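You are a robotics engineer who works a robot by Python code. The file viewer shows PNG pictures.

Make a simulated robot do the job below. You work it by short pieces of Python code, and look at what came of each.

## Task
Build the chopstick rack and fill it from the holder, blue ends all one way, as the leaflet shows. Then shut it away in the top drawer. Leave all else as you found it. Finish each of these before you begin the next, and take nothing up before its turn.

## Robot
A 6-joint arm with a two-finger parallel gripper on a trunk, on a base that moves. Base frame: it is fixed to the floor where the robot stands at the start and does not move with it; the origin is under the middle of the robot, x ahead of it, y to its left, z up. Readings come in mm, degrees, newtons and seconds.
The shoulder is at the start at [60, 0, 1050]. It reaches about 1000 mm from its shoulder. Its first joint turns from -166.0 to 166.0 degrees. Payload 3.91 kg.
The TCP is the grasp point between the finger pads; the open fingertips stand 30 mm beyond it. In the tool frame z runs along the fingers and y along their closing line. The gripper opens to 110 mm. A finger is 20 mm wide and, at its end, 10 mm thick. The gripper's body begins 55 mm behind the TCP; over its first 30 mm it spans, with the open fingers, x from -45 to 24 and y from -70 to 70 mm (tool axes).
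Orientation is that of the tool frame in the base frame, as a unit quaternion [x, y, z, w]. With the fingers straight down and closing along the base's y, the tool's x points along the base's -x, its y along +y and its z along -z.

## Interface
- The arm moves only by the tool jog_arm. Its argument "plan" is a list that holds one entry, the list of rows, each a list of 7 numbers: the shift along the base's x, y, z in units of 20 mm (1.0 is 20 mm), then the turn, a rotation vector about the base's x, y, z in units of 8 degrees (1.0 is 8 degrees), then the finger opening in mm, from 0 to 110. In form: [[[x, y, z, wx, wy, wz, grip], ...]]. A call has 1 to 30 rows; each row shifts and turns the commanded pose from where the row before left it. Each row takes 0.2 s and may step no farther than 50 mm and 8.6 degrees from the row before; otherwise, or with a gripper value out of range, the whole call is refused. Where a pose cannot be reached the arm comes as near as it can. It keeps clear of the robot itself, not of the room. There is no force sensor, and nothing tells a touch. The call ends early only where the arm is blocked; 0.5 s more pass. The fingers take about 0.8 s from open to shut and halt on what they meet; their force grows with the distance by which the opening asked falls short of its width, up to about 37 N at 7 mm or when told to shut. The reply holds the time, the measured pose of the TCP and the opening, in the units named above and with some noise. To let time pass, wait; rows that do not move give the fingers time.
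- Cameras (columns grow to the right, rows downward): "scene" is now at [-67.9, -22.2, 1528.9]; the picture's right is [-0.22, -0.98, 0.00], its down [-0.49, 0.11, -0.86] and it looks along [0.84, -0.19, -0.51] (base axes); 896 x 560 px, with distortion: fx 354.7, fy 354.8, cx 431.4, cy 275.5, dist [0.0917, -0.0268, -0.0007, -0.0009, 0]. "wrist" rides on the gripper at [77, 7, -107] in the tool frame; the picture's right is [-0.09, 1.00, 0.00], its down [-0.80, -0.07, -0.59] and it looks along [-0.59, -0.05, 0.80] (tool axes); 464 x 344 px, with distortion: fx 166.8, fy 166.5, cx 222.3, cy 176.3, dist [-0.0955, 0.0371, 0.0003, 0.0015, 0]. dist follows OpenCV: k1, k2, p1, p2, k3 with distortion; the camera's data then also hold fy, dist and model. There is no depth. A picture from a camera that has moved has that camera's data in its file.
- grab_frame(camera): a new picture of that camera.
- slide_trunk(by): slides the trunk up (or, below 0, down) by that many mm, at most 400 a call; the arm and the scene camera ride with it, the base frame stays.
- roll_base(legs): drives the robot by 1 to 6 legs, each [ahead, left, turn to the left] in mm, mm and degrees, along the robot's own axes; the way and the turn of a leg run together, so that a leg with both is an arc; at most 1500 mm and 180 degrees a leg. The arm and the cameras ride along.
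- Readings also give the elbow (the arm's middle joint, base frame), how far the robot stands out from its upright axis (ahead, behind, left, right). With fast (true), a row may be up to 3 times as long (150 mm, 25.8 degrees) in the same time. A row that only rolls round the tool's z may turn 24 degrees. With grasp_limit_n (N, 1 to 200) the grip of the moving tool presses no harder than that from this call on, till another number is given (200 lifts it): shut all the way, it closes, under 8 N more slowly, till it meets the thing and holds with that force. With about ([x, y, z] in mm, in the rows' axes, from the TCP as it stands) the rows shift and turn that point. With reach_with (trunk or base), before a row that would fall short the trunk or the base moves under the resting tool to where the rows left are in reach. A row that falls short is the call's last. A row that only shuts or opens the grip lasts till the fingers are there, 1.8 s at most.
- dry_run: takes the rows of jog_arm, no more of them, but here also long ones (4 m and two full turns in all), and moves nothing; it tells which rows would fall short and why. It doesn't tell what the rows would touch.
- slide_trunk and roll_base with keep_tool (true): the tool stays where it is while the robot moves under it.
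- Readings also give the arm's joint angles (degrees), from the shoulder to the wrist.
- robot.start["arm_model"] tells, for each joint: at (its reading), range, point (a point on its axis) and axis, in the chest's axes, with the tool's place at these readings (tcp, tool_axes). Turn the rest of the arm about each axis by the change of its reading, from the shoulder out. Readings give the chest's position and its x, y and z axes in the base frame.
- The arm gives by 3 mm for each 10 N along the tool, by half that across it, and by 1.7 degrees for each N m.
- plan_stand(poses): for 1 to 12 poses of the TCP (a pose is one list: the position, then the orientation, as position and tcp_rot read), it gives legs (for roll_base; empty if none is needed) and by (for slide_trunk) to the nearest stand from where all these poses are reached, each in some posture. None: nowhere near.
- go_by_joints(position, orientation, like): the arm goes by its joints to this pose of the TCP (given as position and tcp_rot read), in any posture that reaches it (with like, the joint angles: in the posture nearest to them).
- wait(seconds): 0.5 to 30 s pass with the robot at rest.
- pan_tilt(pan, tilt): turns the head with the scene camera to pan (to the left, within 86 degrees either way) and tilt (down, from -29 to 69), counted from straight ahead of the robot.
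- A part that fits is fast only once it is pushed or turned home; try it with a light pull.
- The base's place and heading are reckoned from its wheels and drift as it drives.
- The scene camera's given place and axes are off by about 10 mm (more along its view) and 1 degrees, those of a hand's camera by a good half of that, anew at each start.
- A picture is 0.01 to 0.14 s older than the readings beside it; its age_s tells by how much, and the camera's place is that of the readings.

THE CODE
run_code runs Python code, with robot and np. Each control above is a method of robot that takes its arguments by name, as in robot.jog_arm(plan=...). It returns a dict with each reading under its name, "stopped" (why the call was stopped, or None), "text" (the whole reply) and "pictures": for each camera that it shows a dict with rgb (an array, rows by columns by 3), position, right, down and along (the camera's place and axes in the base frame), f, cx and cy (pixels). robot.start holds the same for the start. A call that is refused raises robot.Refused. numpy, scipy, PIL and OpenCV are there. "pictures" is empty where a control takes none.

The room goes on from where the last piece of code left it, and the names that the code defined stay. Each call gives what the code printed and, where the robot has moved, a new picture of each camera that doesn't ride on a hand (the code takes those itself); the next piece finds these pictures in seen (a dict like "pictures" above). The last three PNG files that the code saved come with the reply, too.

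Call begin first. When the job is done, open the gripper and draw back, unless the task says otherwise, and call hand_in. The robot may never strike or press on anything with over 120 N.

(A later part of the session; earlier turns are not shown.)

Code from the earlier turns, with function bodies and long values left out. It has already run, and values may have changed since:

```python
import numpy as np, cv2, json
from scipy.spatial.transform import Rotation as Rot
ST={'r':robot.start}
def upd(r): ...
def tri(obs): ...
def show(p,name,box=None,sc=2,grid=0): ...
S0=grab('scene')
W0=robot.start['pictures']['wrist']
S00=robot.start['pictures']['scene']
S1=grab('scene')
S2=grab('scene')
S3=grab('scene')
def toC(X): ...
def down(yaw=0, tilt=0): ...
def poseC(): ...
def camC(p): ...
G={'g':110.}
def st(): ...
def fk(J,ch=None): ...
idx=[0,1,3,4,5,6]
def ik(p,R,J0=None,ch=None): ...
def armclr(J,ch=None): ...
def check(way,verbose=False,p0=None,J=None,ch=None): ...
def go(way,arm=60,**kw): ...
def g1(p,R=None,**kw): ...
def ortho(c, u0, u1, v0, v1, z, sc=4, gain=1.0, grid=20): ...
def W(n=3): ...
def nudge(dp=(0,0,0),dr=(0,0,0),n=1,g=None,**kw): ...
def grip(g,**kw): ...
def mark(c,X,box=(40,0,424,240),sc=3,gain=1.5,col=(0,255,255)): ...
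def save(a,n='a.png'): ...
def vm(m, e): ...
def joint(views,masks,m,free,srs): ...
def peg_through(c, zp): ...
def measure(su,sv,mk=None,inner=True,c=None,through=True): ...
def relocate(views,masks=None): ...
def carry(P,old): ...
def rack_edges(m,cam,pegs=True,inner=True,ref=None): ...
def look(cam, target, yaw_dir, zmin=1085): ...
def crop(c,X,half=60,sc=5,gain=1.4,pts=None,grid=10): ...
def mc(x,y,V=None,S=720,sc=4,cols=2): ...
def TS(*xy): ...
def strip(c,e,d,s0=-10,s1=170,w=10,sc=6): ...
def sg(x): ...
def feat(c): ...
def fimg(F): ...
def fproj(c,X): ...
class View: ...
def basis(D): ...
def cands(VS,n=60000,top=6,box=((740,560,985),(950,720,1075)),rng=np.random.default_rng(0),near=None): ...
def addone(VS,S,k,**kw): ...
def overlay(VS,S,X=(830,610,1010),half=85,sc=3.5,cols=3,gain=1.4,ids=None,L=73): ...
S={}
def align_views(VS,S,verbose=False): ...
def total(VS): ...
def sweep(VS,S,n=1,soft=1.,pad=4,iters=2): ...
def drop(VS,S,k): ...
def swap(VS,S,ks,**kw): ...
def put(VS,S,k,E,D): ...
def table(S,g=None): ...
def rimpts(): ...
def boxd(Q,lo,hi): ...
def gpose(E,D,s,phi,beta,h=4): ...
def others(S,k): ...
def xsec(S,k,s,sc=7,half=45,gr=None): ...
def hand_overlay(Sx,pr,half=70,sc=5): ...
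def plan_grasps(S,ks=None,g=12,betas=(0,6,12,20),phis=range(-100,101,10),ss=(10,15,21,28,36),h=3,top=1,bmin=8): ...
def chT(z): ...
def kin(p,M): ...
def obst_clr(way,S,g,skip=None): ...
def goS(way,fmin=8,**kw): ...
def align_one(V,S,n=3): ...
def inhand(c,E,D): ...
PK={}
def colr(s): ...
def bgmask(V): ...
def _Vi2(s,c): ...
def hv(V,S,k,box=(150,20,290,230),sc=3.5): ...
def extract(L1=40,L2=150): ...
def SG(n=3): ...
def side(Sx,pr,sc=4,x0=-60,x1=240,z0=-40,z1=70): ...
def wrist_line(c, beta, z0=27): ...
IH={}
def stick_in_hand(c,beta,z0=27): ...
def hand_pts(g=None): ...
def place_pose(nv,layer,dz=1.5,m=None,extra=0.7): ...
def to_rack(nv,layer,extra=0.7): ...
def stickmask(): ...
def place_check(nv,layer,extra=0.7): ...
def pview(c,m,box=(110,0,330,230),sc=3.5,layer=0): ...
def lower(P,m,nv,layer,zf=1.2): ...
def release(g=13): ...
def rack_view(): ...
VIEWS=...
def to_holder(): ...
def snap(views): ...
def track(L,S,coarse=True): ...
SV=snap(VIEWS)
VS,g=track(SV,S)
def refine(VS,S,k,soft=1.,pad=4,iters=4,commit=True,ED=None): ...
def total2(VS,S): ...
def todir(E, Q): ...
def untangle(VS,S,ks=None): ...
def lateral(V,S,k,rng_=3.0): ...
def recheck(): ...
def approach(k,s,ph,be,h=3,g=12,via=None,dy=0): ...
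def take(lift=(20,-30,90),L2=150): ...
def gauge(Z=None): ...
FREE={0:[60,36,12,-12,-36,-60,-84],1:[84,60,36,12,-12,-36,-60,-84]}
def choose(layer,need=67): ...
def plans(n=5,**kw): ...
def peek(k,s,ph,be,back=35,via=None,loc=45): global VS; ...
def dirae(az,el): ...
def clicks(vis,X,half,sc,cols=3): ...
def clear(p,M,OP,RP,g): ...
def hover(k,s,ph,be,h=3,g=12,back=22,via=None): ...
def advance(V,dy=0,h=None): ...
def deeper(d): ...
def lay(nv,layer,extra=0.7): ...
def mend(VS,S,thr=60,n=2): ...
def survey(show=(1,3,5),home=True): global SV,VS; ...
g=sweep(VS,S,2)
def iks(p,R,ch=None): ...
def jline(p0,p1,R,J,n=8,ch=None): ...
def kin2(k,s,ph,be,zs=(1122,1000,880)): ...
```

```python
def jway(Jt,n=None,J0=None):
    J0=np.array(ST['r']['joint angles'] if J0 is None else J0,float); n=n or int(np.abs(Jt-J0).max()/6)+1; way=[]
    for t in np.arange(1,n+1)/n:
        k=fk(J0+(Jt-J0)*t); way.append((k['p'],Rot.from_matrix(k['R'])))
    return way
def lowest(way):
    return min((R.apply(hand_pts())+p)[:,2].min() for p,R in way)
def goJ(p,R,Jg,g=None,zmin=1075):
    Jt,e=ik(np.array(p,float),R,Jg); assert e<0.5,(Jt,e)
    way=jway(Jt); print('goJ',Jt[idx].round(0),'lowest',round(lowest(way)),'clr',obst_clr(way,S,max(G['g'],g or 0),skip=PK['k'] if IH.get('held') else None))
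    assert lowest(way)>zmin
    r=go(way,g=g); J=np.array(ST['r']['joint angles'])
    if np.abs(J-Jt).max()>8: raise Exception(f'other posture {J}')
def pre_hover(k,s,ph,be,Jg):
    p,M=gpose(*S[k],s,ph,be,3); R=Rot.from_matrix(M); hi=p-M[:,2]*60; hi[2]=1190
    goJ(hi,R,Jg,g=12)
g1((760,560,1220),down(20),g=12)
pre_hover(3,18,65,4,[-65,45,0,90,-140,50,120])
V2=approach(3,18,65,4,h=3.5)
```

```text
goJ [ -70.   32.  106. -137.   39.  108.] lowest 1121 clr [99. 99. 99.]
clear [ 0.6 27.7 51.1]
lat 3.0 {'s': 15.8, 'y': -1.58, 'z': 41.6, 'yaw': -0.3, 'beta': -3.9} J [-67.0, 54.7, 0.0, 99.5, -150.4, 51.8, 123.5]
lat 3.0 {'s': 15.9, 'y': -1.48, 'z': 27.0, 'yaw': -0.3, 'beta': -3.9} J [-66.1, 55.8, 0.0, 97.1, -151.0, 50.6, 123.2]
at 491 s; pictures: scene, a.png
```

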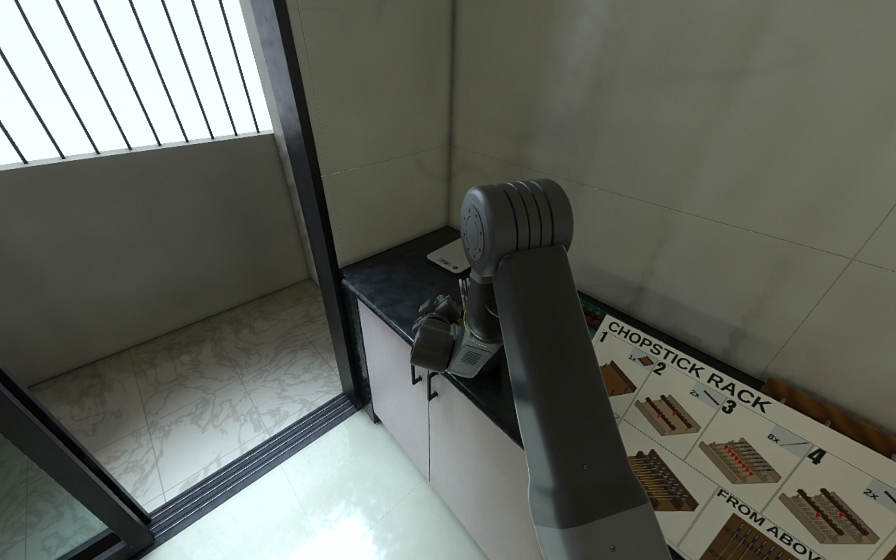

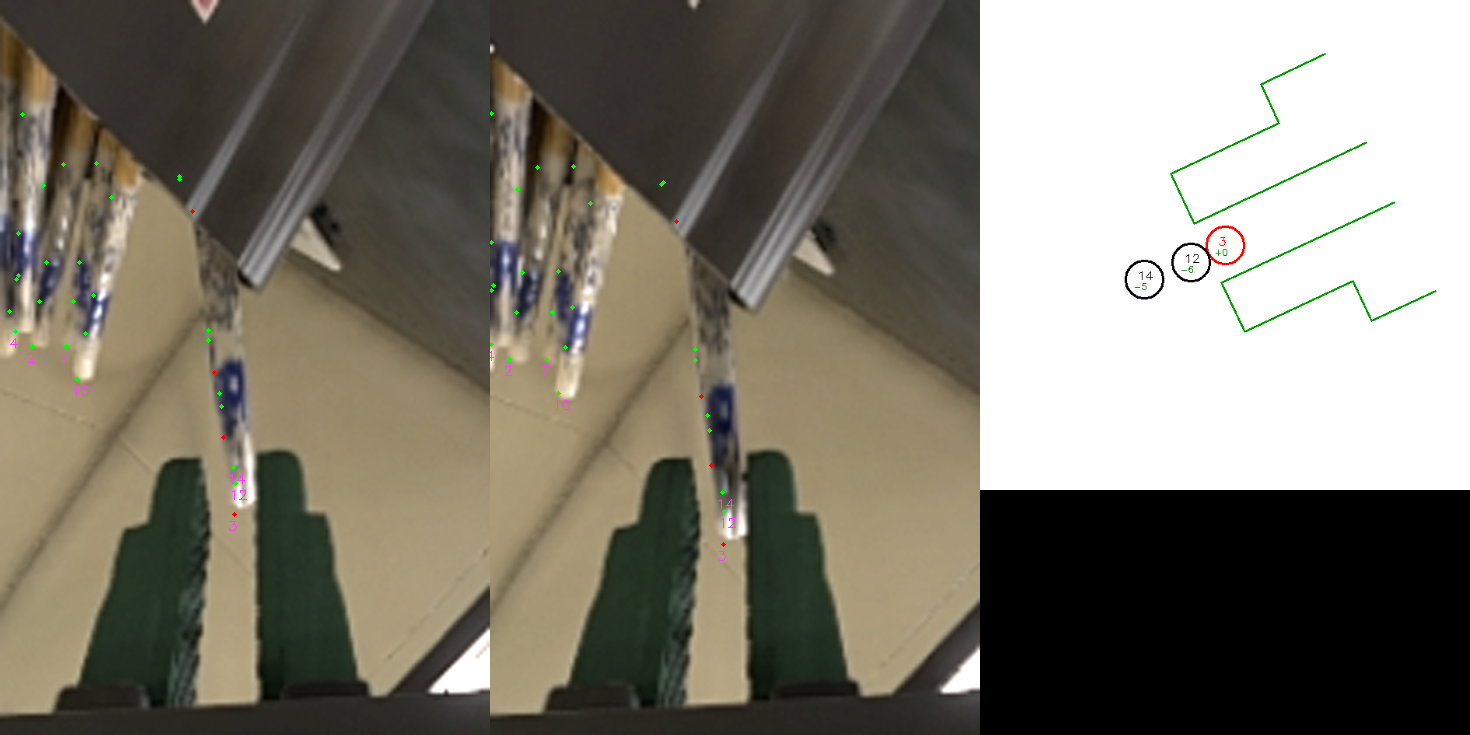

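```python
upd(robot.wait(seconds=0.5)); st()
print({k:float(v) for k,v in inhand(W(1),*S[3]).items()})
deeper(0.8)
w=grip(0,grasp_limit_n=22); print('grip',w); c=W(3); a0=mark(c,[],box=(130,0,310,230),sc=3)
assert 4.8<w<7.5
E,D=S[3]; nudge(-D*30,n=6); c=W(3); print('grip',ST['r']['grip_width'])
save(np.hstack([a0,mark(c,[],box=(130,0,310,230),sc=3)]))
```

```text
t 491.8 C [ 759.9  633.4 1021.7] z [ 0.71   0.654 -0.26 ] y [-0.622  0.411 -0.666] grip 11.9 J [-66.1, 55.8, 0.0, 97.1, -151.0, 50.6, 123.2] elb [ 605.  344. 1403.]
{'s': 15.9, 'y': 1.52, 'z': 27.0, 'yaw': -0.3, 'beta': -3.9}
{'s': 15.5, 'y': 2.05, 'z': 26.1, 'yaw': -0.2, 'beta': -3.9}
grip 6.1
grip 6.1
at 496 s; pictures: scene, a.png
```

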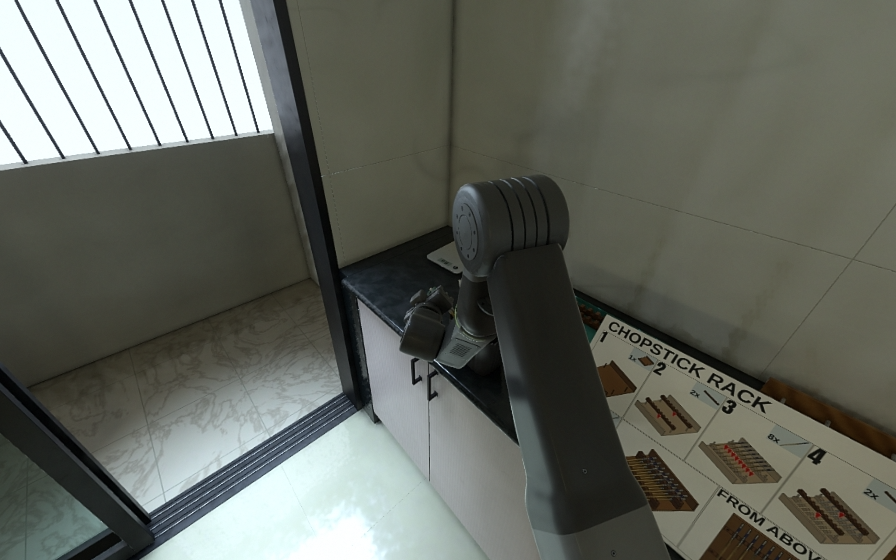

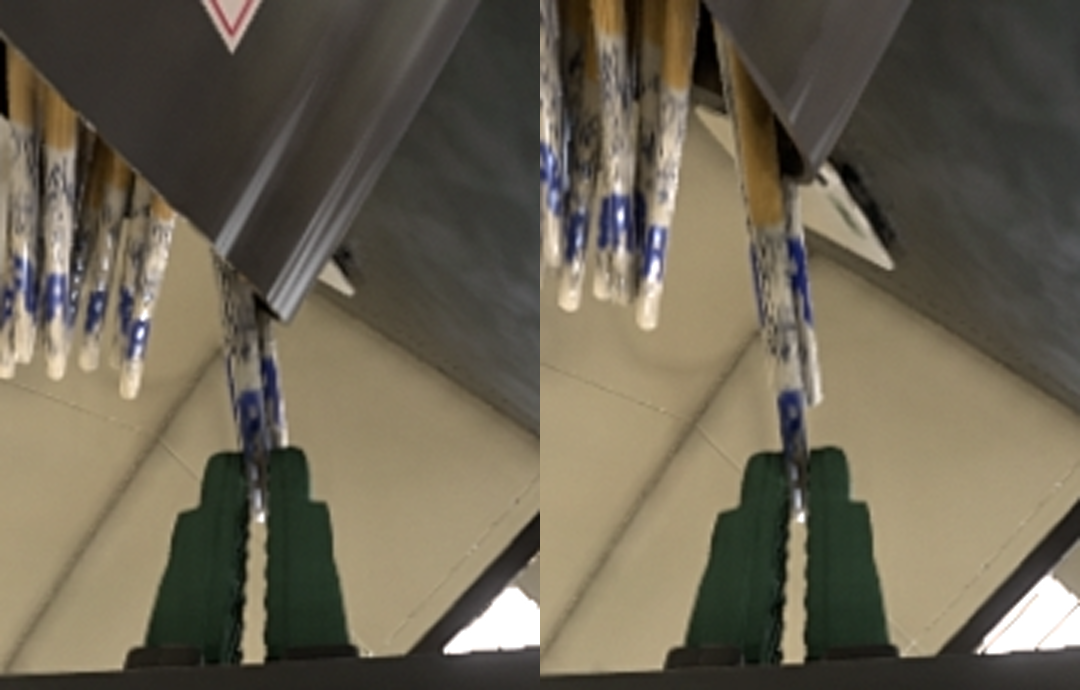

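```python
def pull_out(L):
    E,D=S[PK['k']]; p,R=poseC(); print(check([(p-D*L,R)])); nudge(-D*L,n=int(L/12)); print('grip',ST['r']['grip_width'])
    IH.update(held=True,s=PK['s'],beta=-PK['be'],z=30-PK['h'])
def to_gauge(lift=(0,-20,110)):
    p,R=poseC(); g1(p+np.array(lift),R,step=20)
    goJ((760,580,1250),down(-45,0),[-66,40,0,55,0,85,110]); upd(robot.wait(seconds=0.5))
pull_out(160); to_gauge(); gauge(); choose(0)
```

```text
(array([304., 213., 530., 145.]), np.float64(0.0))
grip 6.1
goJ [-68.  41.  45.   0.  94. 112.] lowest 1083 clr [99. 99. 99.]
ERR [ 4.8 -0.5  0.5] 0.5
side fit (score,z,beta) [11.8 30.  -3. ] planned -4
{'s': 11.5, 'psi': 0.1, 'beta': -3.5, 'z': 26.5, 'warm': 0.21, 'bg': 0.02, 'held': 1.0} grip 6.1
arm room {60: 61, 36: 59, -12: 51, -36: 45, -60: 37}
at 509 s; pictures: scene, a.png
```

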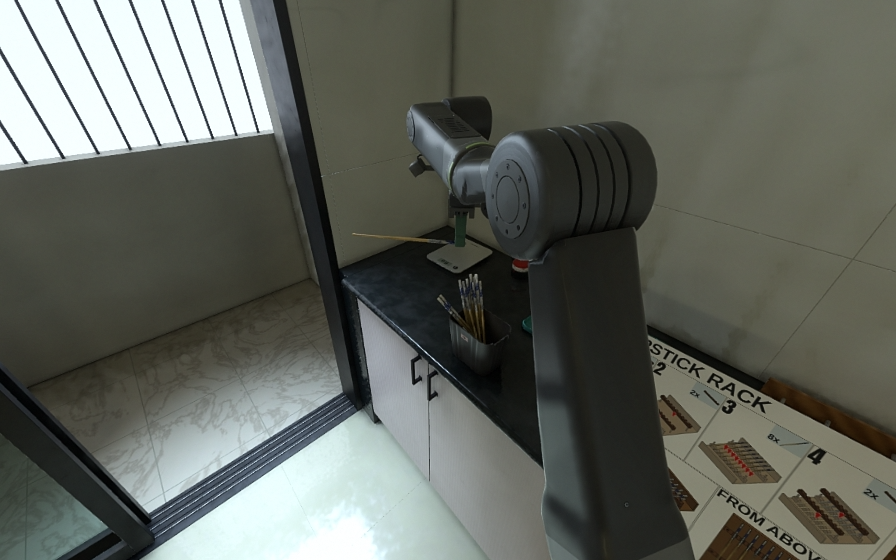

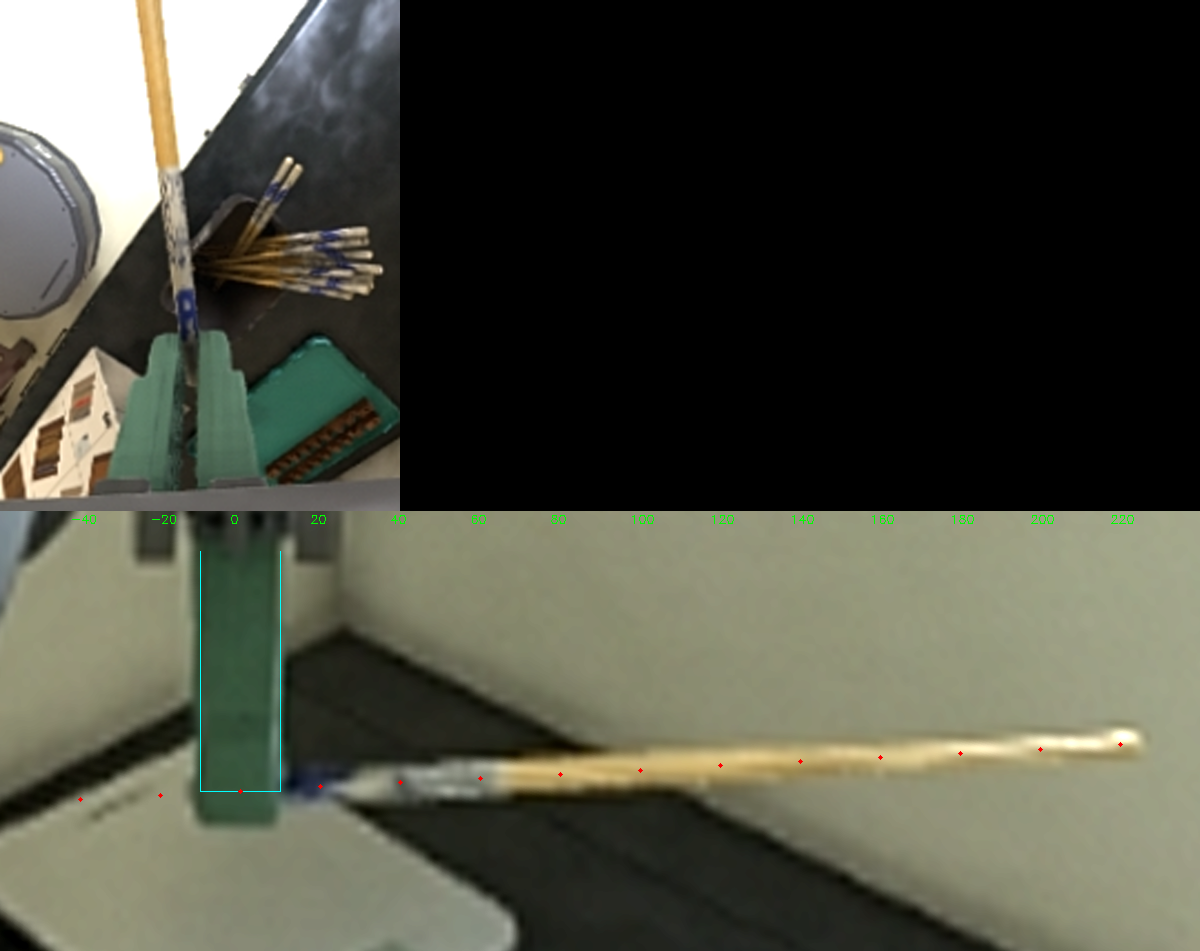

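```python
def to_rack(nv,layer,extra=0.7):
    p,R=place_pose(nv,layer,extra=extra)
    way=[((950,430,1250),down(-20,4)),((1120,220,1215),down(0,10)),((1190,p[1]*0.6+30,1100),R),(p+[-3,0,60],R),(p+[0,0,22],R)]
    go(way); upd(robot.wait(seconds=0.5)); return place_check(nv,layer,extra)
def need_extra(nv,layer,need=68):
    for ex in np.arange(0.7,5.1,0.5):
        J,e=ik(*place_pose(nv,layer,extra=ex),[5,70,0,40,0,60,0])
        if e<1 and armclr(J)>=need: return round(float(ex),1)
    return None
print({nv:need_extra(nv,0) for nv in FREE[0]})
c=lay(60,0,extra=need_extra(60,0)); survey(show=(0,3,5))
```

```text
{60: 2.2, 36: 2.7, -12: 4.2, -36: None, -60: None}
room 69
[ 950.  430. 1250.] [-47.  41.   0.  46.  -4.  92.  66.] 0.0 [267. 108. 289. 366.]
[1120.  220. 1215.] [-22.  46.   0.  43.  -4.  82.  22.] 0.0 [274.  50. 147. 310.]
[1190.   25. 1100.] [-4. 59.  0. 36. -0. 79.  4.] 0.0 [211.  38.  72. 212.]
[1238.   -8.  963.] [-2. 75.  0. 25. -0. 74.  1.] 0.0 [106.  65.  24.  75.]
[1241.   -8.  925.] [-2. 79.  0. 24. -0. 72.  1.] 0.0 [82. 62. 21. 37.]
Traceback (most recent call last):
  File "code89", line 11, in <module>
    c=lay(60,0,extra=need_extra(60,0)); survey(show=(0,3,5))
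  File "code83", line 5, in lay
    c,m,P=to_rack(nv,layer,extra)
          ~~~~~~~^^^^^^^^^^^^^^^^
  File "code89", line 4, in to_rack
    go(way); upd(robot.wait(seconds=0.5)); return place_check(nv,layer,extra)
    ~~^^^^^
  File "code21", line 32, in go
    check(way,True); raise Exception(f'unsafe {w} {e}')
                     ^^^^^^^^^^^^^^^^^^^^^^^^^^^^^^^^^^
Exception: unsafe [82. 11. 21. 37.] 0.0
at 509 s; pictures: none, as the robot has not moved
```

```python
def to_rack(nv,layer,extra=0.7):
    p,R=place_pose(nv,layer,extra=extra)
    way=[((950,430,1250),down(-20,4)),((1120,220,1225),down(0,8)),((1195,p[1]*0.6+50,1200),down(0,8)),((1210,p[1]*0.8+10,1080),R),(p+[-2,0,60],R),(p+[0,0,22],R)]
    go(way); upd(robot.wait(seconds=0.5)); return place_check(nv,layer,extra)
c=lay(60,0,extra=need_extra(60,0)); survey(show=(0,3,5))
```

```text
room 69
rack [1135.6  -66.7   -0.3  856.5   -0.     0. ] end u 118.6 dv far/near [2.1 3.3] z far/near [24.2 19.3]
rack [1134.9  -66.2   -0.3  856.8   -0.     0. ] end u 119.2 dv far/near [-1.3 -1.2] z far/near [4.6 0.2]
moved {0: 6.9, 2: 2.3, 4: 12.6, 5: 3.1, 7: 9.0, 8: 2.4, 9: 2.0, 11: 2.9, 12: 5.9, 14: 4.2, 15: 18.2, 10: 2.8}
gain {0: -311, 2: 814, 4: 71, 5: 813, 7: 1148, 8: 723, 9: 92, 11: 287, 12: 893, 14: 1152, 15: 253, 10: 1297}
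re-seeded 0 1028
re-seeded 4 -25
0 [ 875.9  669.7 1023.2] az 60 el 42 tip [788. 516. 862.] 185
2 [ 884.6  664.8 1031. ] az 58 el 46 tip [797. 523. 859.] 790
4 [ 888.1  642.3 1021.5] az 57 el 43 tip [792. 496. 858.] 53
5 [ 898.6  644.3 1048.8] az 57 el 51 tip [816. 517. 863.] 854
7 [ 869.4  664.3 1025.5] az 67 el 44 tip [802. 505. 859.] 568
8 [ 896.1  661.6 1041.5] az 54 el 49 tip [803. 534. 861.] 746
9 [ 888.   643.5 1031.4] az 54 el 45 tip [788. 506. 862.] 180
10 [ 866.1  674.2 1028.8] az 63 el 44 tip [787. 522. 861.] 1249
11 [ 900.5  651.7 1038.4] az 60 el 48 tip [819. 513. 860.] 316
12 [ 781.8  669.  1014.5] az 112 el 40 tip [851. 498. 861.] 904
14 [ 790.9  670.4 1017.4] az 110 el 39 tip [855. 495. 867.] 1134
15 [ 900.8  629.9 1032.2] az 52 el 46 tip [797. 498. 860.] 1094
(0.98, 15, 15, -90, 0, 2.3, 62) z [-0.79  0.62 -0.  ] [(1120, [-36, 84, 20, 86, 106, -60], 0), (970, [-36, 71, 21, 89, 106, -49], 0), (820, [-36, 65, 11, 94, 106, -31], 0)]
(0.65, 12, 15, 100, 0, 2.5, 62) z [0.95 0.27 0.13] [(1120, [-78, 73, 82, -119, 85, 108], 0), (970, [-78, 56, 86, -117, 79, 96], 0), (820, [-78, 43, 82, -113, 72, 80], 0)]
(-0.62, 10, 21, 100, 0, 1.8, 13) z [ 0.82 -0.56  0.12] [(1120, [-76, 98, 14, -89, 111, 66], 0), (970, [-76, 83, 23, -92, 110, 59], 0), (820, [-75, 79, 7, -99, 108, 39], 0)]
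(-1.49, 14, 36, -10, 0, -1.3, 11) z [-0.37  0.52 -0.77] [(1120, [-54, 57, 55, 44, 62, -80], 0), (970, [-54, 47, 48, 39, 75, -68], 0), (820, [-54, 44, 31, 38, 91, -55], 0)]
(-1.83, 5, 10, 0, 6, -1.7, 45) z [ 0.46  0.7  -0.55] [(1120, [-60, 48, 77, 35, -2, -34], 2), (970, [-61, 37, 77, -15, 10, 17], 0), (820, [-61, 30, 61, -5, 33, 6], 0)]
at 540 s; pictures: scene, b.png, a.png
```

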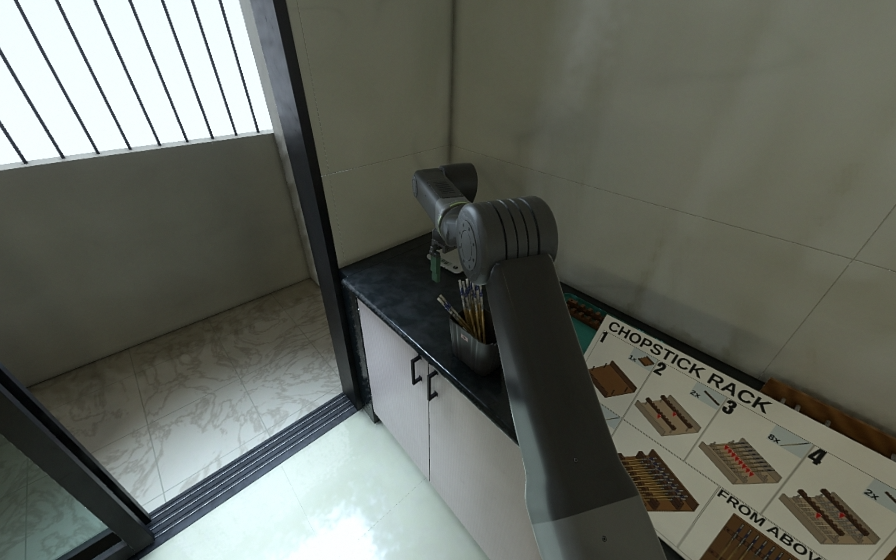

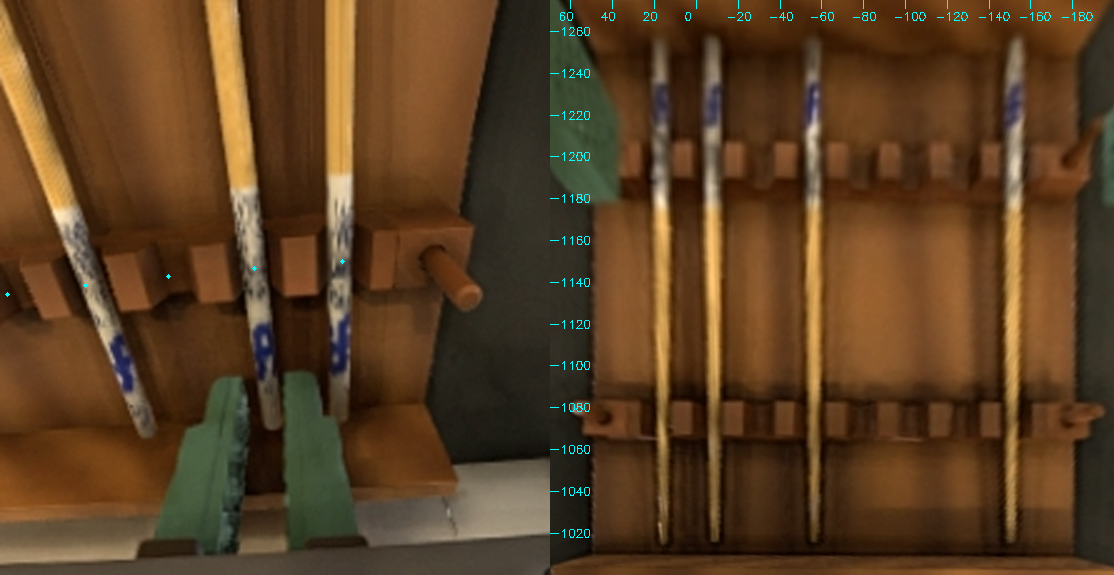

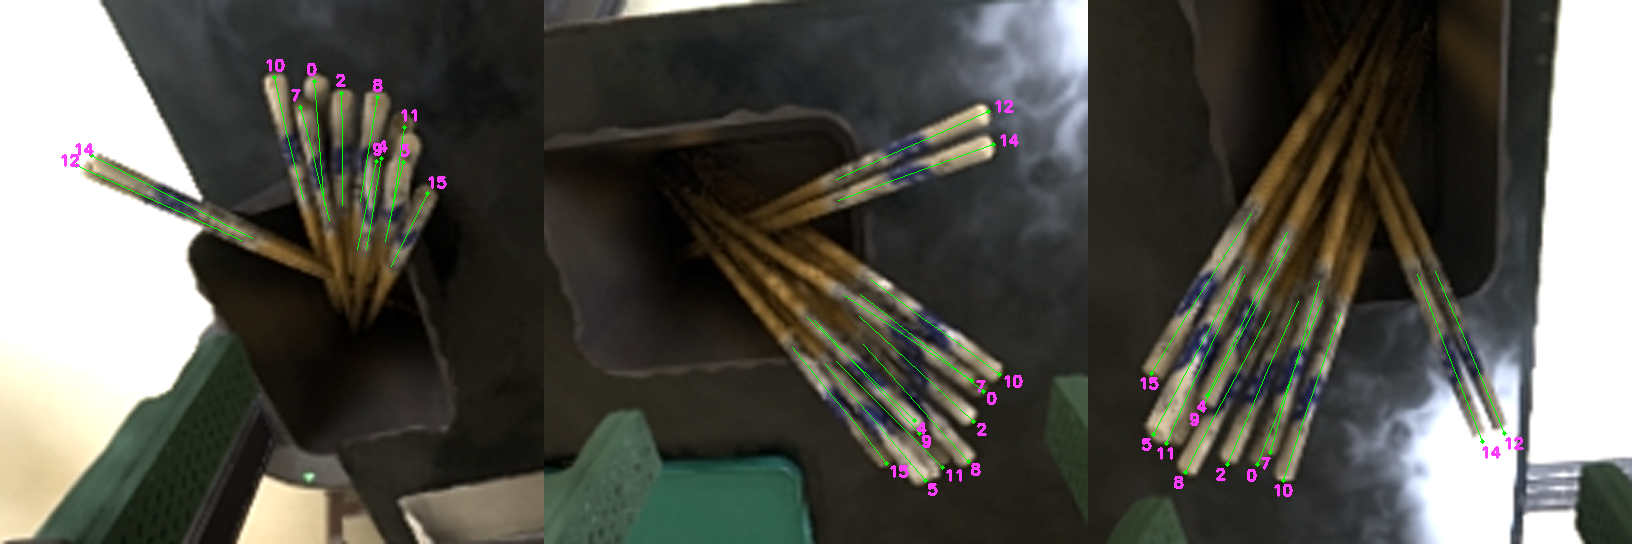

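```python
S2c,S3c,S0c,S1c=camC(S2),camC(S3),camC(S0),camC(S1)
print('gap',tri([(S2c,(377,454)),(S3c,(399,389)),(S0c,(356,396)),(S1c,(413,399))]))
print('gap2',tri([(S2c,(383,511)),(S3c,(402,418)),(S0c,(361,435)),(S1c,(415,434))]))
print('handle1 L',tri([(S2c,(505,436)),(S0c,(432,372)),(S1c,(507,396))]))
print('handle1 R',tri([(S2c,(581,446)),(S0c,(474,371)),(S1c,(559,405))]))
print('handle2 L',tri([(S2c,(497,511)),(S0c,(432,420)),(S1c,(498,441))]))
print('handle3 L',tri([(camC(S00),(432,461)),(camC(W0),(376/2,229/2))]))
print('bottom',tri([(S0c,(367,489)),(S1c,(417,480))]))
show(S2,'a.png',(340,370,700,560),3.5,20)
show(SV[1],'b.png',(40,40,300,240),3)
```

```text
gap (array([754.3582898 , 191.74478065, 600.2458985 ]), [1.9, 0.2, 0.6, 1.2])
gap2 (array([756.41907324, 192.91597245, 403.75416128]), [2.2, 2.2, 1.1, 1.0])
handle1 L (array([733.48263477, -58.33360952, 722.83943638]), [3.1, 3.9, 2.9])
handle1 R (array([ 736.75963678, -186.10152639,  720.79393695]), [3.0, 2.6, 0.4])
handle2 L (array([735.60709064, -59.42079097, 501.07893616]), [2.4, 4.5, 2.5])
handle3 L (array([701.27379861, -55.69426421, 333.81653647]), [2.4, 2.4])
bottom (array([757.69044537, 196.73858291,  81.28106233]), [3.0, 3.0])
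at 540 s; pictures: a.png, b.png
```

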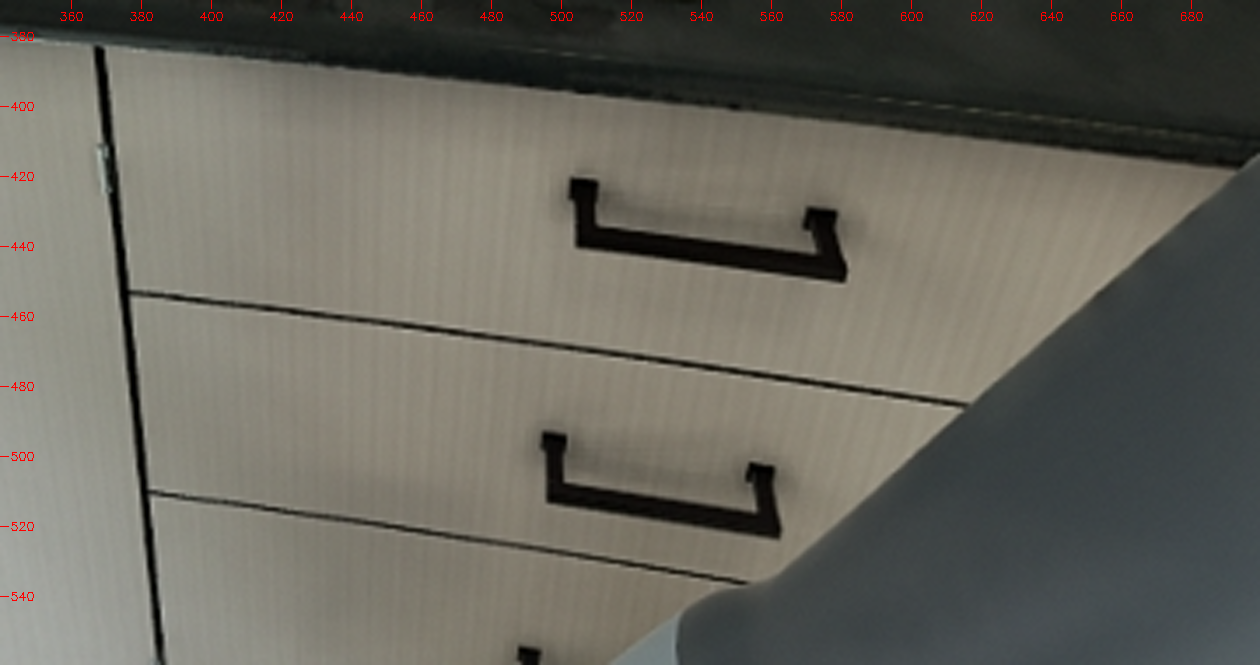

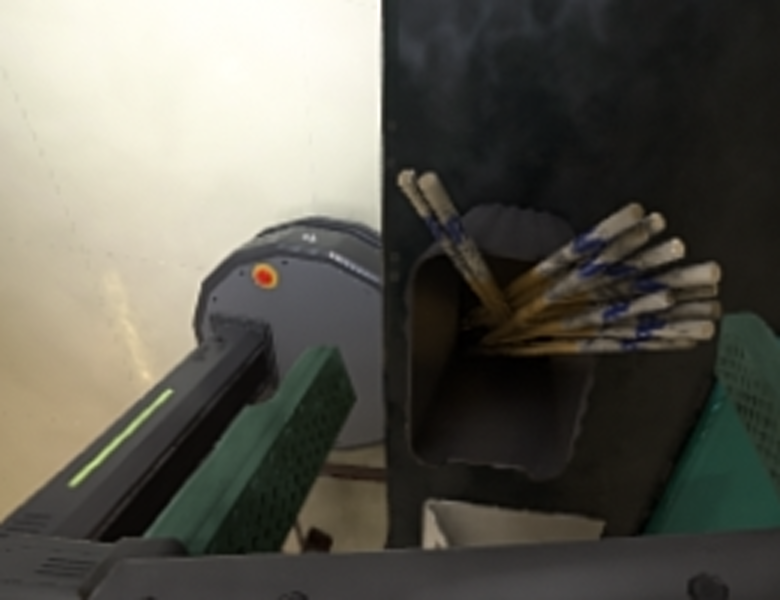

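```python
g1((820,560,1200),down(0))
r=upd(robot.roll_base(legs=[[22,0,0]])); print(r['stopped'],toC([*ST['r']['robot x, y, heading'][:2],0]),r['robot x, y, heading'])
go([((1000,350,1210),down(0)),((1100,0,1180),down(0))]); c=rack_view(); g1((1140,-66,1010),down(0)); c2=W(); old=relocate([c,c2])
E,D=S[11]; E5,D5=S[5]; S[4]=((E+E5)/2+[2,1,0],D)
survey(show=(0,1,5))
save(np.hstack([cv2.resize(xsec(S,12,15),(420,420)),cv2.resize(xsec(S,9,10),(420,420))]),'b.png')
```

```text
None [431.69824845  42.71770455   0.        ] [431.7, -42.7, -11.8]
[1135.18  -66.83   -0.39  856.01   -0.01    0.06]
[1133.76  -67.02   -0.4   856.14    0.01    0.03]
moved {2: 0.3, 5: 1.6, 7: 0.3, 8: 0.4, 9: 3.1, 11: 1.9, 12: 0.7, 14: 0.7, 15: 0.7, 10: 0.2, 0: 0.3, 4: 1.4}
gain {2: 727, 5: 339, 7: 524, 8: 700, 9: 1080, 11: 84, 12: 938, 14: 1106, 15: 1011, 10: 1194, 0: 187, 4: 86}
0 [ 875.8  669.9 1023.4] az 61 el 42 tip [789. 515. 862.] 187
2 [ 884.3  664.8 1031.2] az 59 el 46 tip [797. 523. 859.] 727
4 [ 900.5  648.2 1043.9] az 59 el 50 tip [820. 515. 861.] 86
5 [ 898.2  643.6 1050.1] az 56 el 51 tip [814. 520. 863.] 342
7 [ 869.3  664.4 1025.8] az 67 el 44 tip [803. 505. 859.] 524
8 [ 896.   661.9 1041.2] az 54 el 49 tip [804. 533. 861.] 700
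9 [ 887.8  644.  1028.3] az 56 el 44 tip [793. 501. 861.] 1080
10 [ 866.2  674.3 1028.9] az 63 el 44 tip [787. 522. 861.] 1194
11 [ 899.6  652.4 1036.8] az 67 el 47 tip [837. 502. 860.] 83
12 [ 781.7  669.4 1013.8] az 112 el 39 tip [851. 497. 861.] 938
14 [ 790.9  670.7 1016.8] az 110 el 39 tip [855. 494. 867.] 1106
15 [ 901.1  630.1 1031.6] az 52 el 45 tip [797. 498. 861.] 1012
(0.8, 15, 15, -80, 0, 1.8, 49) z [-0.7   0.71 -0.12] [(1120, [-38, 75, 35, 81, 95, -67], 0), (970, [-38, 63, 35, 82, 97, -55], 0), (820, [-37, 55, 25, 84, 99, -37], 0)]
(0.74, 12, 15, 100, 0, 2.5, 62) z [0.95 0.26 0.13] [(1120, [-80, 73, 82, -117, 86, 107], 0), (970, [-80, 56, 86, -116, 81, 96], 0), (820, [-81, 43, 82, -112, 74, 79], 0)]
(-0.3, 5, 10, 10, 0, 0.0, 58) z [ 0.58  0.54 -0.61] [(1120, [-57, 48, 88, -126, 13, 127], 0), (970, [-65, 37, 80, -52, 21, 56], 0), (820, [-67, 31, 61, -28, 42, 28], 0)]
(-0.75, 10, 21, 100, 0, 1.7, 13) z [ 0.82 -0.56  0.12] [(1120, [-77, 97, 17, -88, 112, 68], 0), (970, [-77, 82, 25, -91, 112, 61], 0), (820, [-77, 77, 12, -98, 110, 41], 0)]
(-1.47, 14, 36, -10, 0, -1.2, 9) z [-0.37  0.52 -0.77] [(1120, [-55, 56, 58, 44, 60, -79], 0), (970, [-56, 46, 51, 39, 73, -67], 0), (820, [-56, 42, 35, 37, 89, -54], 0)]
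at 569 s; pictures: scene, a.png, b.png
```

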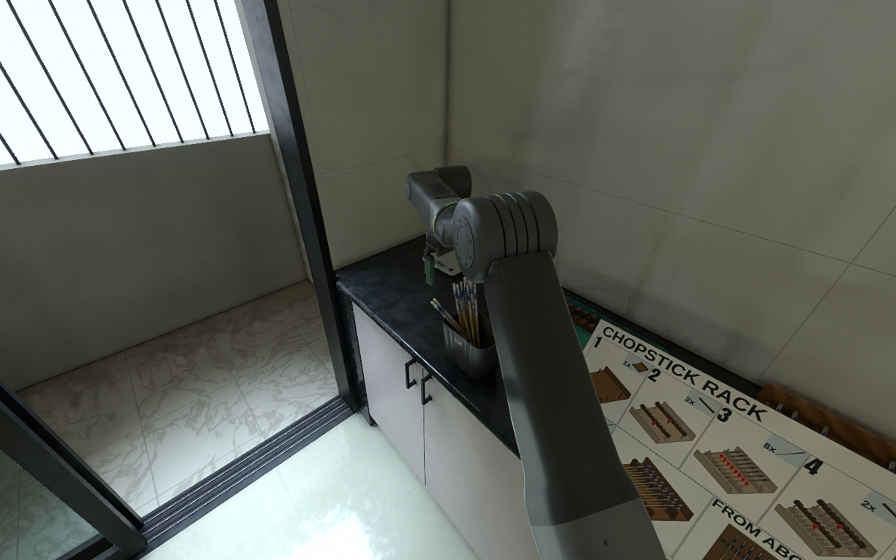

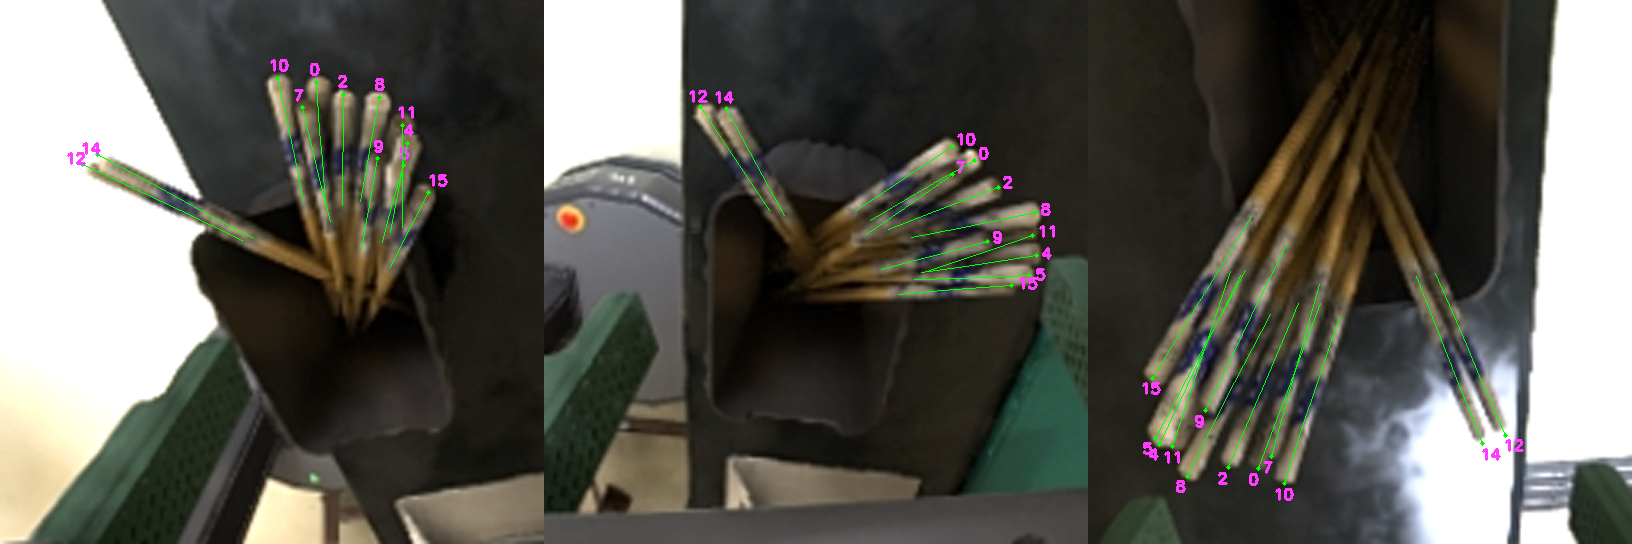

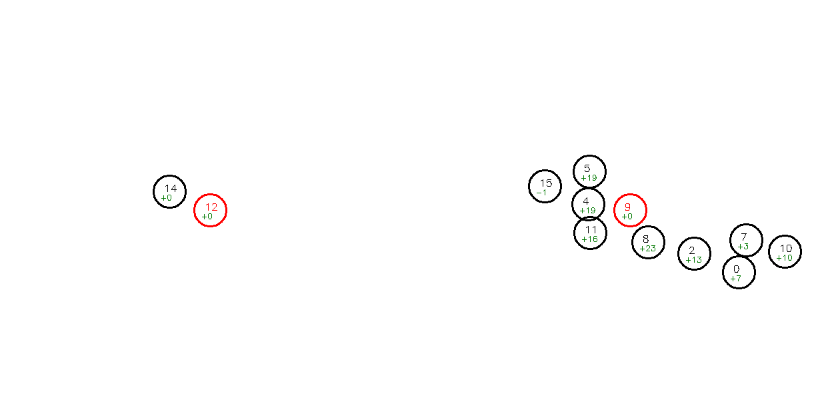

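```python
def recheck():
    V=View(W(4)); d=lateral(V,S,PK['k'],2.0)
    if abs(d)>1.9: V=View(W(4)); d=0; print('(no picture fit)')
    PK['V']=V; ih=inhand(V.c,*S[PK['k']]); print('lat',round(d,2),{k:float(v) for k,v in ih.items()},'J',ST['r']['joint angles'])
    return V
kin2(12,24,95,8,zs=(1122,))
g1((760,560,1220),down(20),g=12)
pre_hover(12,24,95,8,[-75,50,0,90,-120,70,100])
V2=approach(12,24,95,8,h=4)
```

```text
(12, 24, 95, 8) clear [ 0.6 14.2 49.2]
  trunk 1122 [ -76.   72.   88. -130.   86.  114.] J4 -130.0 -119.0 minJ5 75.0 J6 89.0 115.0 err 0.0
goJ [ -82.   47.   99. -123.   80.  100.] lowest 1082 clr [99. 99. 99.]
clear [-0.3 14.2 48.4]
lat -1.5 {'s': 22.9, 'y': 0.31, 'z': 41.1, 'yaw': -0.0, 'beta': -8.2} J [-77.4, 72.2, 0.0, 89.0, -129.1, 87.5, 114.3]
lat -1.5 {'s': 21.8, 'y': -0.46, 'z': 25.0, 'yaw': -0.1, 'beta': -8.2} J [-76.0, 72.2, 0.0, 87.3, -130.4, 86.0, 113.3]
at 584 s; pictures: scene, a.png
```

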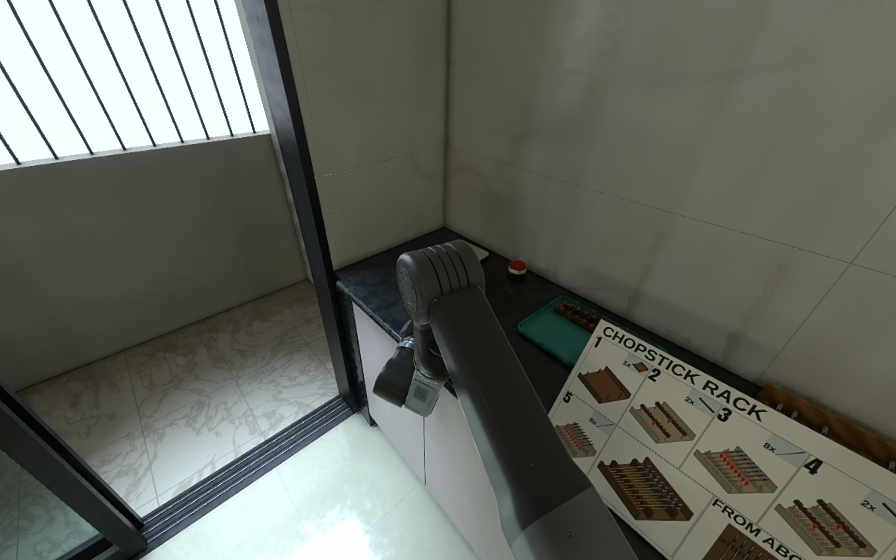

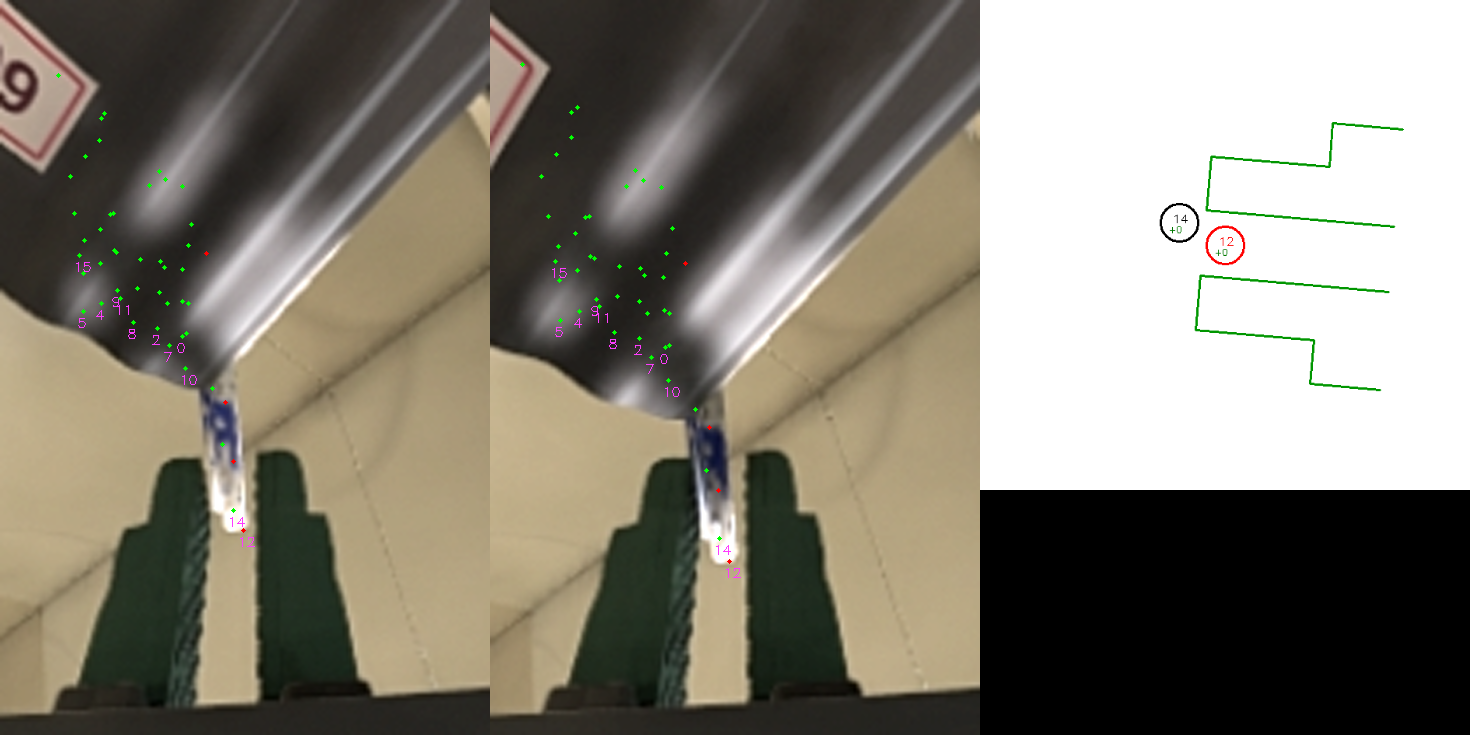

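```python
def take2(lift=(0,-20,110),L=160):
    w=grip(0,grasp_limit_n=22); print('grip',w); c=W(3); a0=mark(c,[],box=(130,0,310,230),sc=3)
    if not 4.8<w<7.5: save(a0); raise Exception('odd grip')
    E,D=S[PK['k']]; nudge(-D*30,n=6); c=W(3); a1=mark(c,[],box=(130,0,310,230),sc=3)
    if not 4.8<ST['r']['grip_width']<7.5: save(a1); raise Exception('odd grip')
    pull_out(L); to_gauge(lift); gauge([a0,a1]); print({nv:need_extra(nv,LAYER) for nv in FREE[LAYER]})
LAYER=0; PK['h']=5
take2(lift=(0,-30,130))
```

```text
grip 5.2
(array([324., 248., 525.,  77.]), np.float64(0.0))
grip 5.4
goJ [-70.  39.  48.   0.  93. 114.] lowest 1063 clr [99. 99. 99.]
Traceback (most recent call last):
  File "code94", line 8, in <module>
    take2(lift=(0,-30,130))
    ~~~~~^^^^^^^^^^^^^^^^^^
  File "code94", line 6, in take2
    pull_out(L); to_gauge(lift); gauge([a0,a1]); print({nv:need_extra(nv,LAYER) for nv in FREE[LAYER]})
                 ~~~~~~~~^^^^^^
  File "code88", line 6, in to_gauge
    goJ((760,580,1250),down(-45,0),[-66,40,0,55,0,85,110]); upd(robot.wait(seconds=0.5))
    ~~~^^^^^^^^^^^^^^^^^^^^^^^^^^^^^^^^^^^^^^^^^^^^^^^^^^^
  File "code86", line 11, in goJ
    assert lowest(way)>zmin
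           ^^^^^^^^^^^^^^^^
AssertionError
at 592 s; pictures: scene
```

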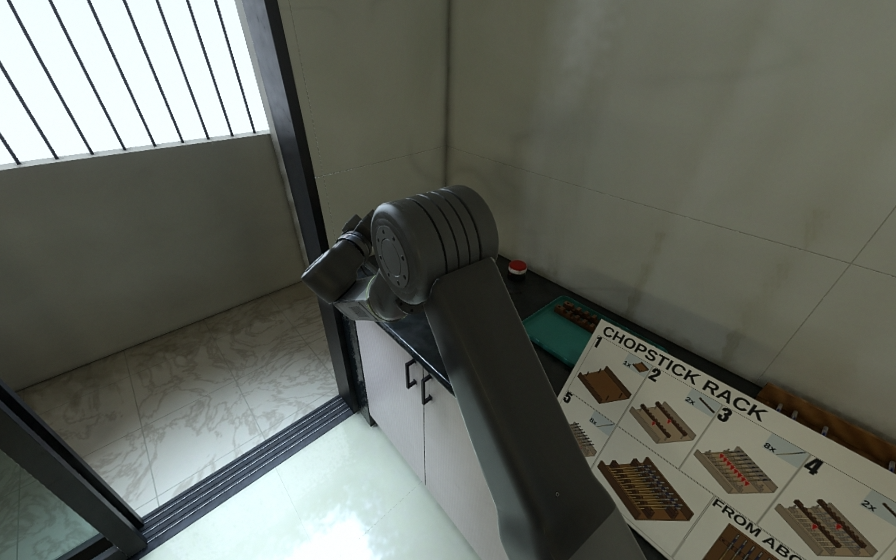

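```python
to_gauge((0,-20,45)); gauge(); print({nv:need_extra(nv,LAYER) for nv in FREE[LAYER]})
```

```text
goJ [-70.  39.  48.   0.  93. 114.] lowest 1088 clr [99. 99. 99.]
side fit (score,z,beta) [11.5 27.5 -7.5] planned -8
{'s': 20.7, 'psi': 0.05, 'beta': -7.75, 'z': 25.0, 'warm': 0.22, 'bg': 0.02, 'held': 1.0} grip 5.4
{36: 0.7, -12: 0.7, -36: 0.7, -60: 0.7}
at 599 s; pictures: scene, a.png
```

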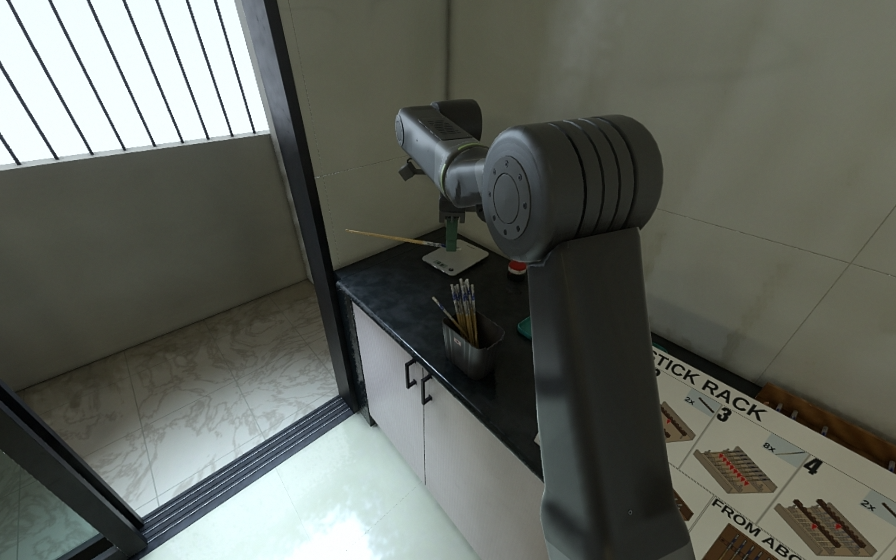

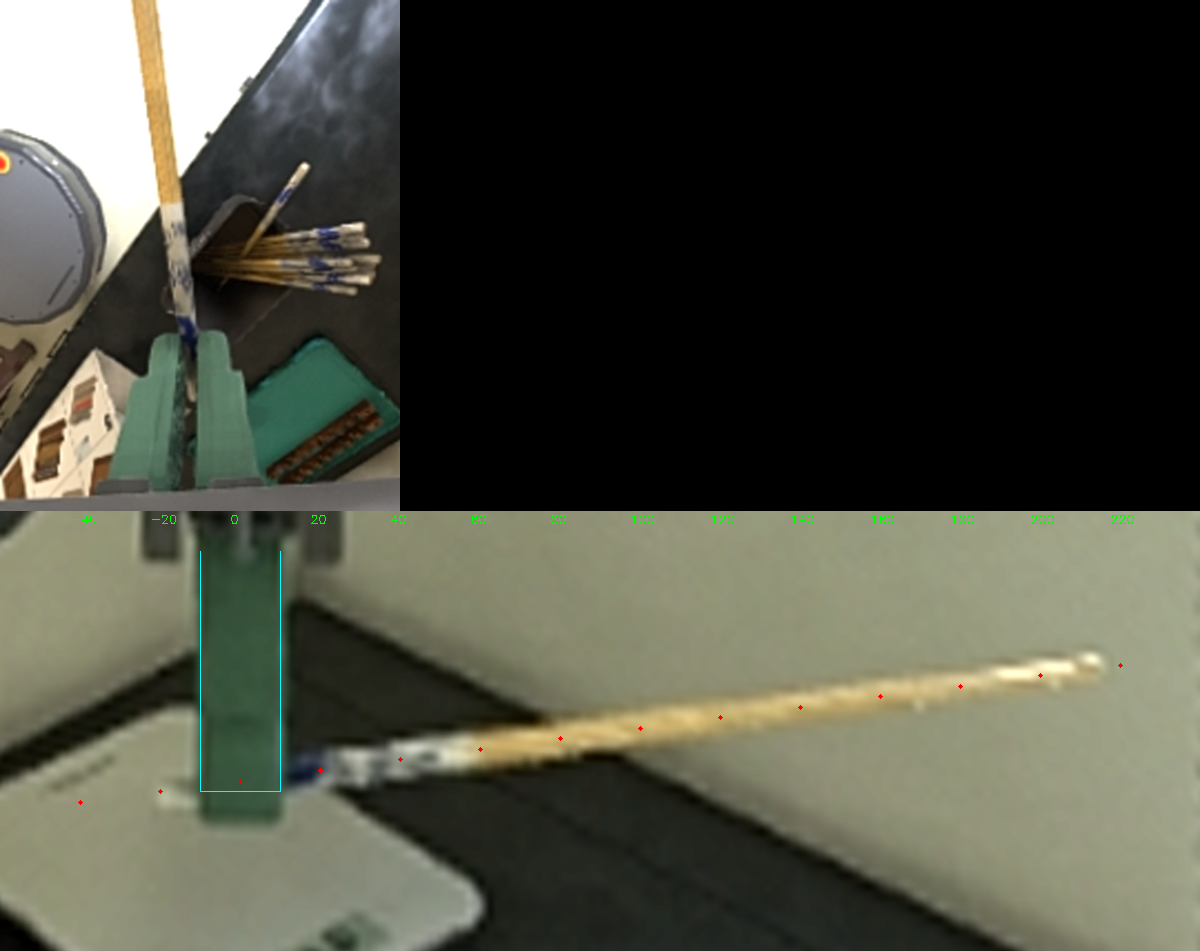

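```python
def to_gauge(lift=None):
    p,R=poseC(); tipz=(R.apply(hand_pts())+p)[:,2].min(); up=max(60,1110-tipz)
    g1(p+np.array([0,-up*0.3,up]),R,step=20)
    goJ((760,580,1250),down(-45,0),[-66,40,0,55,0,85,110]); upd(robot.wait(seconds=0.5))
def survey(show=(0,1,5),home=True,xs=True):
    global SV,VS
    if home: to_holder()
    SV=snap(VIEWS); VS,g=track(SV,S); mend(VS,S); untangle(VS,S); g=sweep(VS,S,2); table(S,g)
    a=overlay([VS[i] for i in show],S,sc=2.6); far=[k for k in S if S[k][0][0]>835]
    if far:
        k=min(far,key=lambda j:np.linalg.norm(S[j][0]-np.mean([S[i][0] for i in far],0))); a=np.hstack([a,cv2.resize(xsec(S,k,12),(a.shape[0],a.shape[0]))])
    save(a); plans()
def plans(n=5,**kw):
    for a in plan_grasps(S,**kw)[:n]:
        p,M=gpose(*S[a[1]],*a[2:5],3); print(a,'z',M[:,2].round(2),[J[idx].round().astype(int).tolist() for J in iks(p,Rot.from_matrix(M))])
c=lay(-60,0); survey()
```

```text
room 92
ERR [ 0.8 -4.3 -0. ] 0.6
rack [1135.1  -66.2   -0.3  856.2   -0.1   -0. ] end u 120.1 dv far/near [-4.5 -5.4] z far/near [24.2 22.2]
Traceback (most recent call last):
  File "code96", line 16, in <module>
    c=lay(-60,0); survey()
  File "code83", line 6, in lay
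    if np.abs(P[1:,1]-nv).max()>4.5 or abs(P[0,0]-120)>5: save(pview(c,m,layer=layer)); raise Exception('off at hover')
                                                                                        ^^^^^^^^^^^^^^^^^^^^^^^^^^^^^^^
Exception: off at hover
at 607 s; pictures: scene, a.png
```

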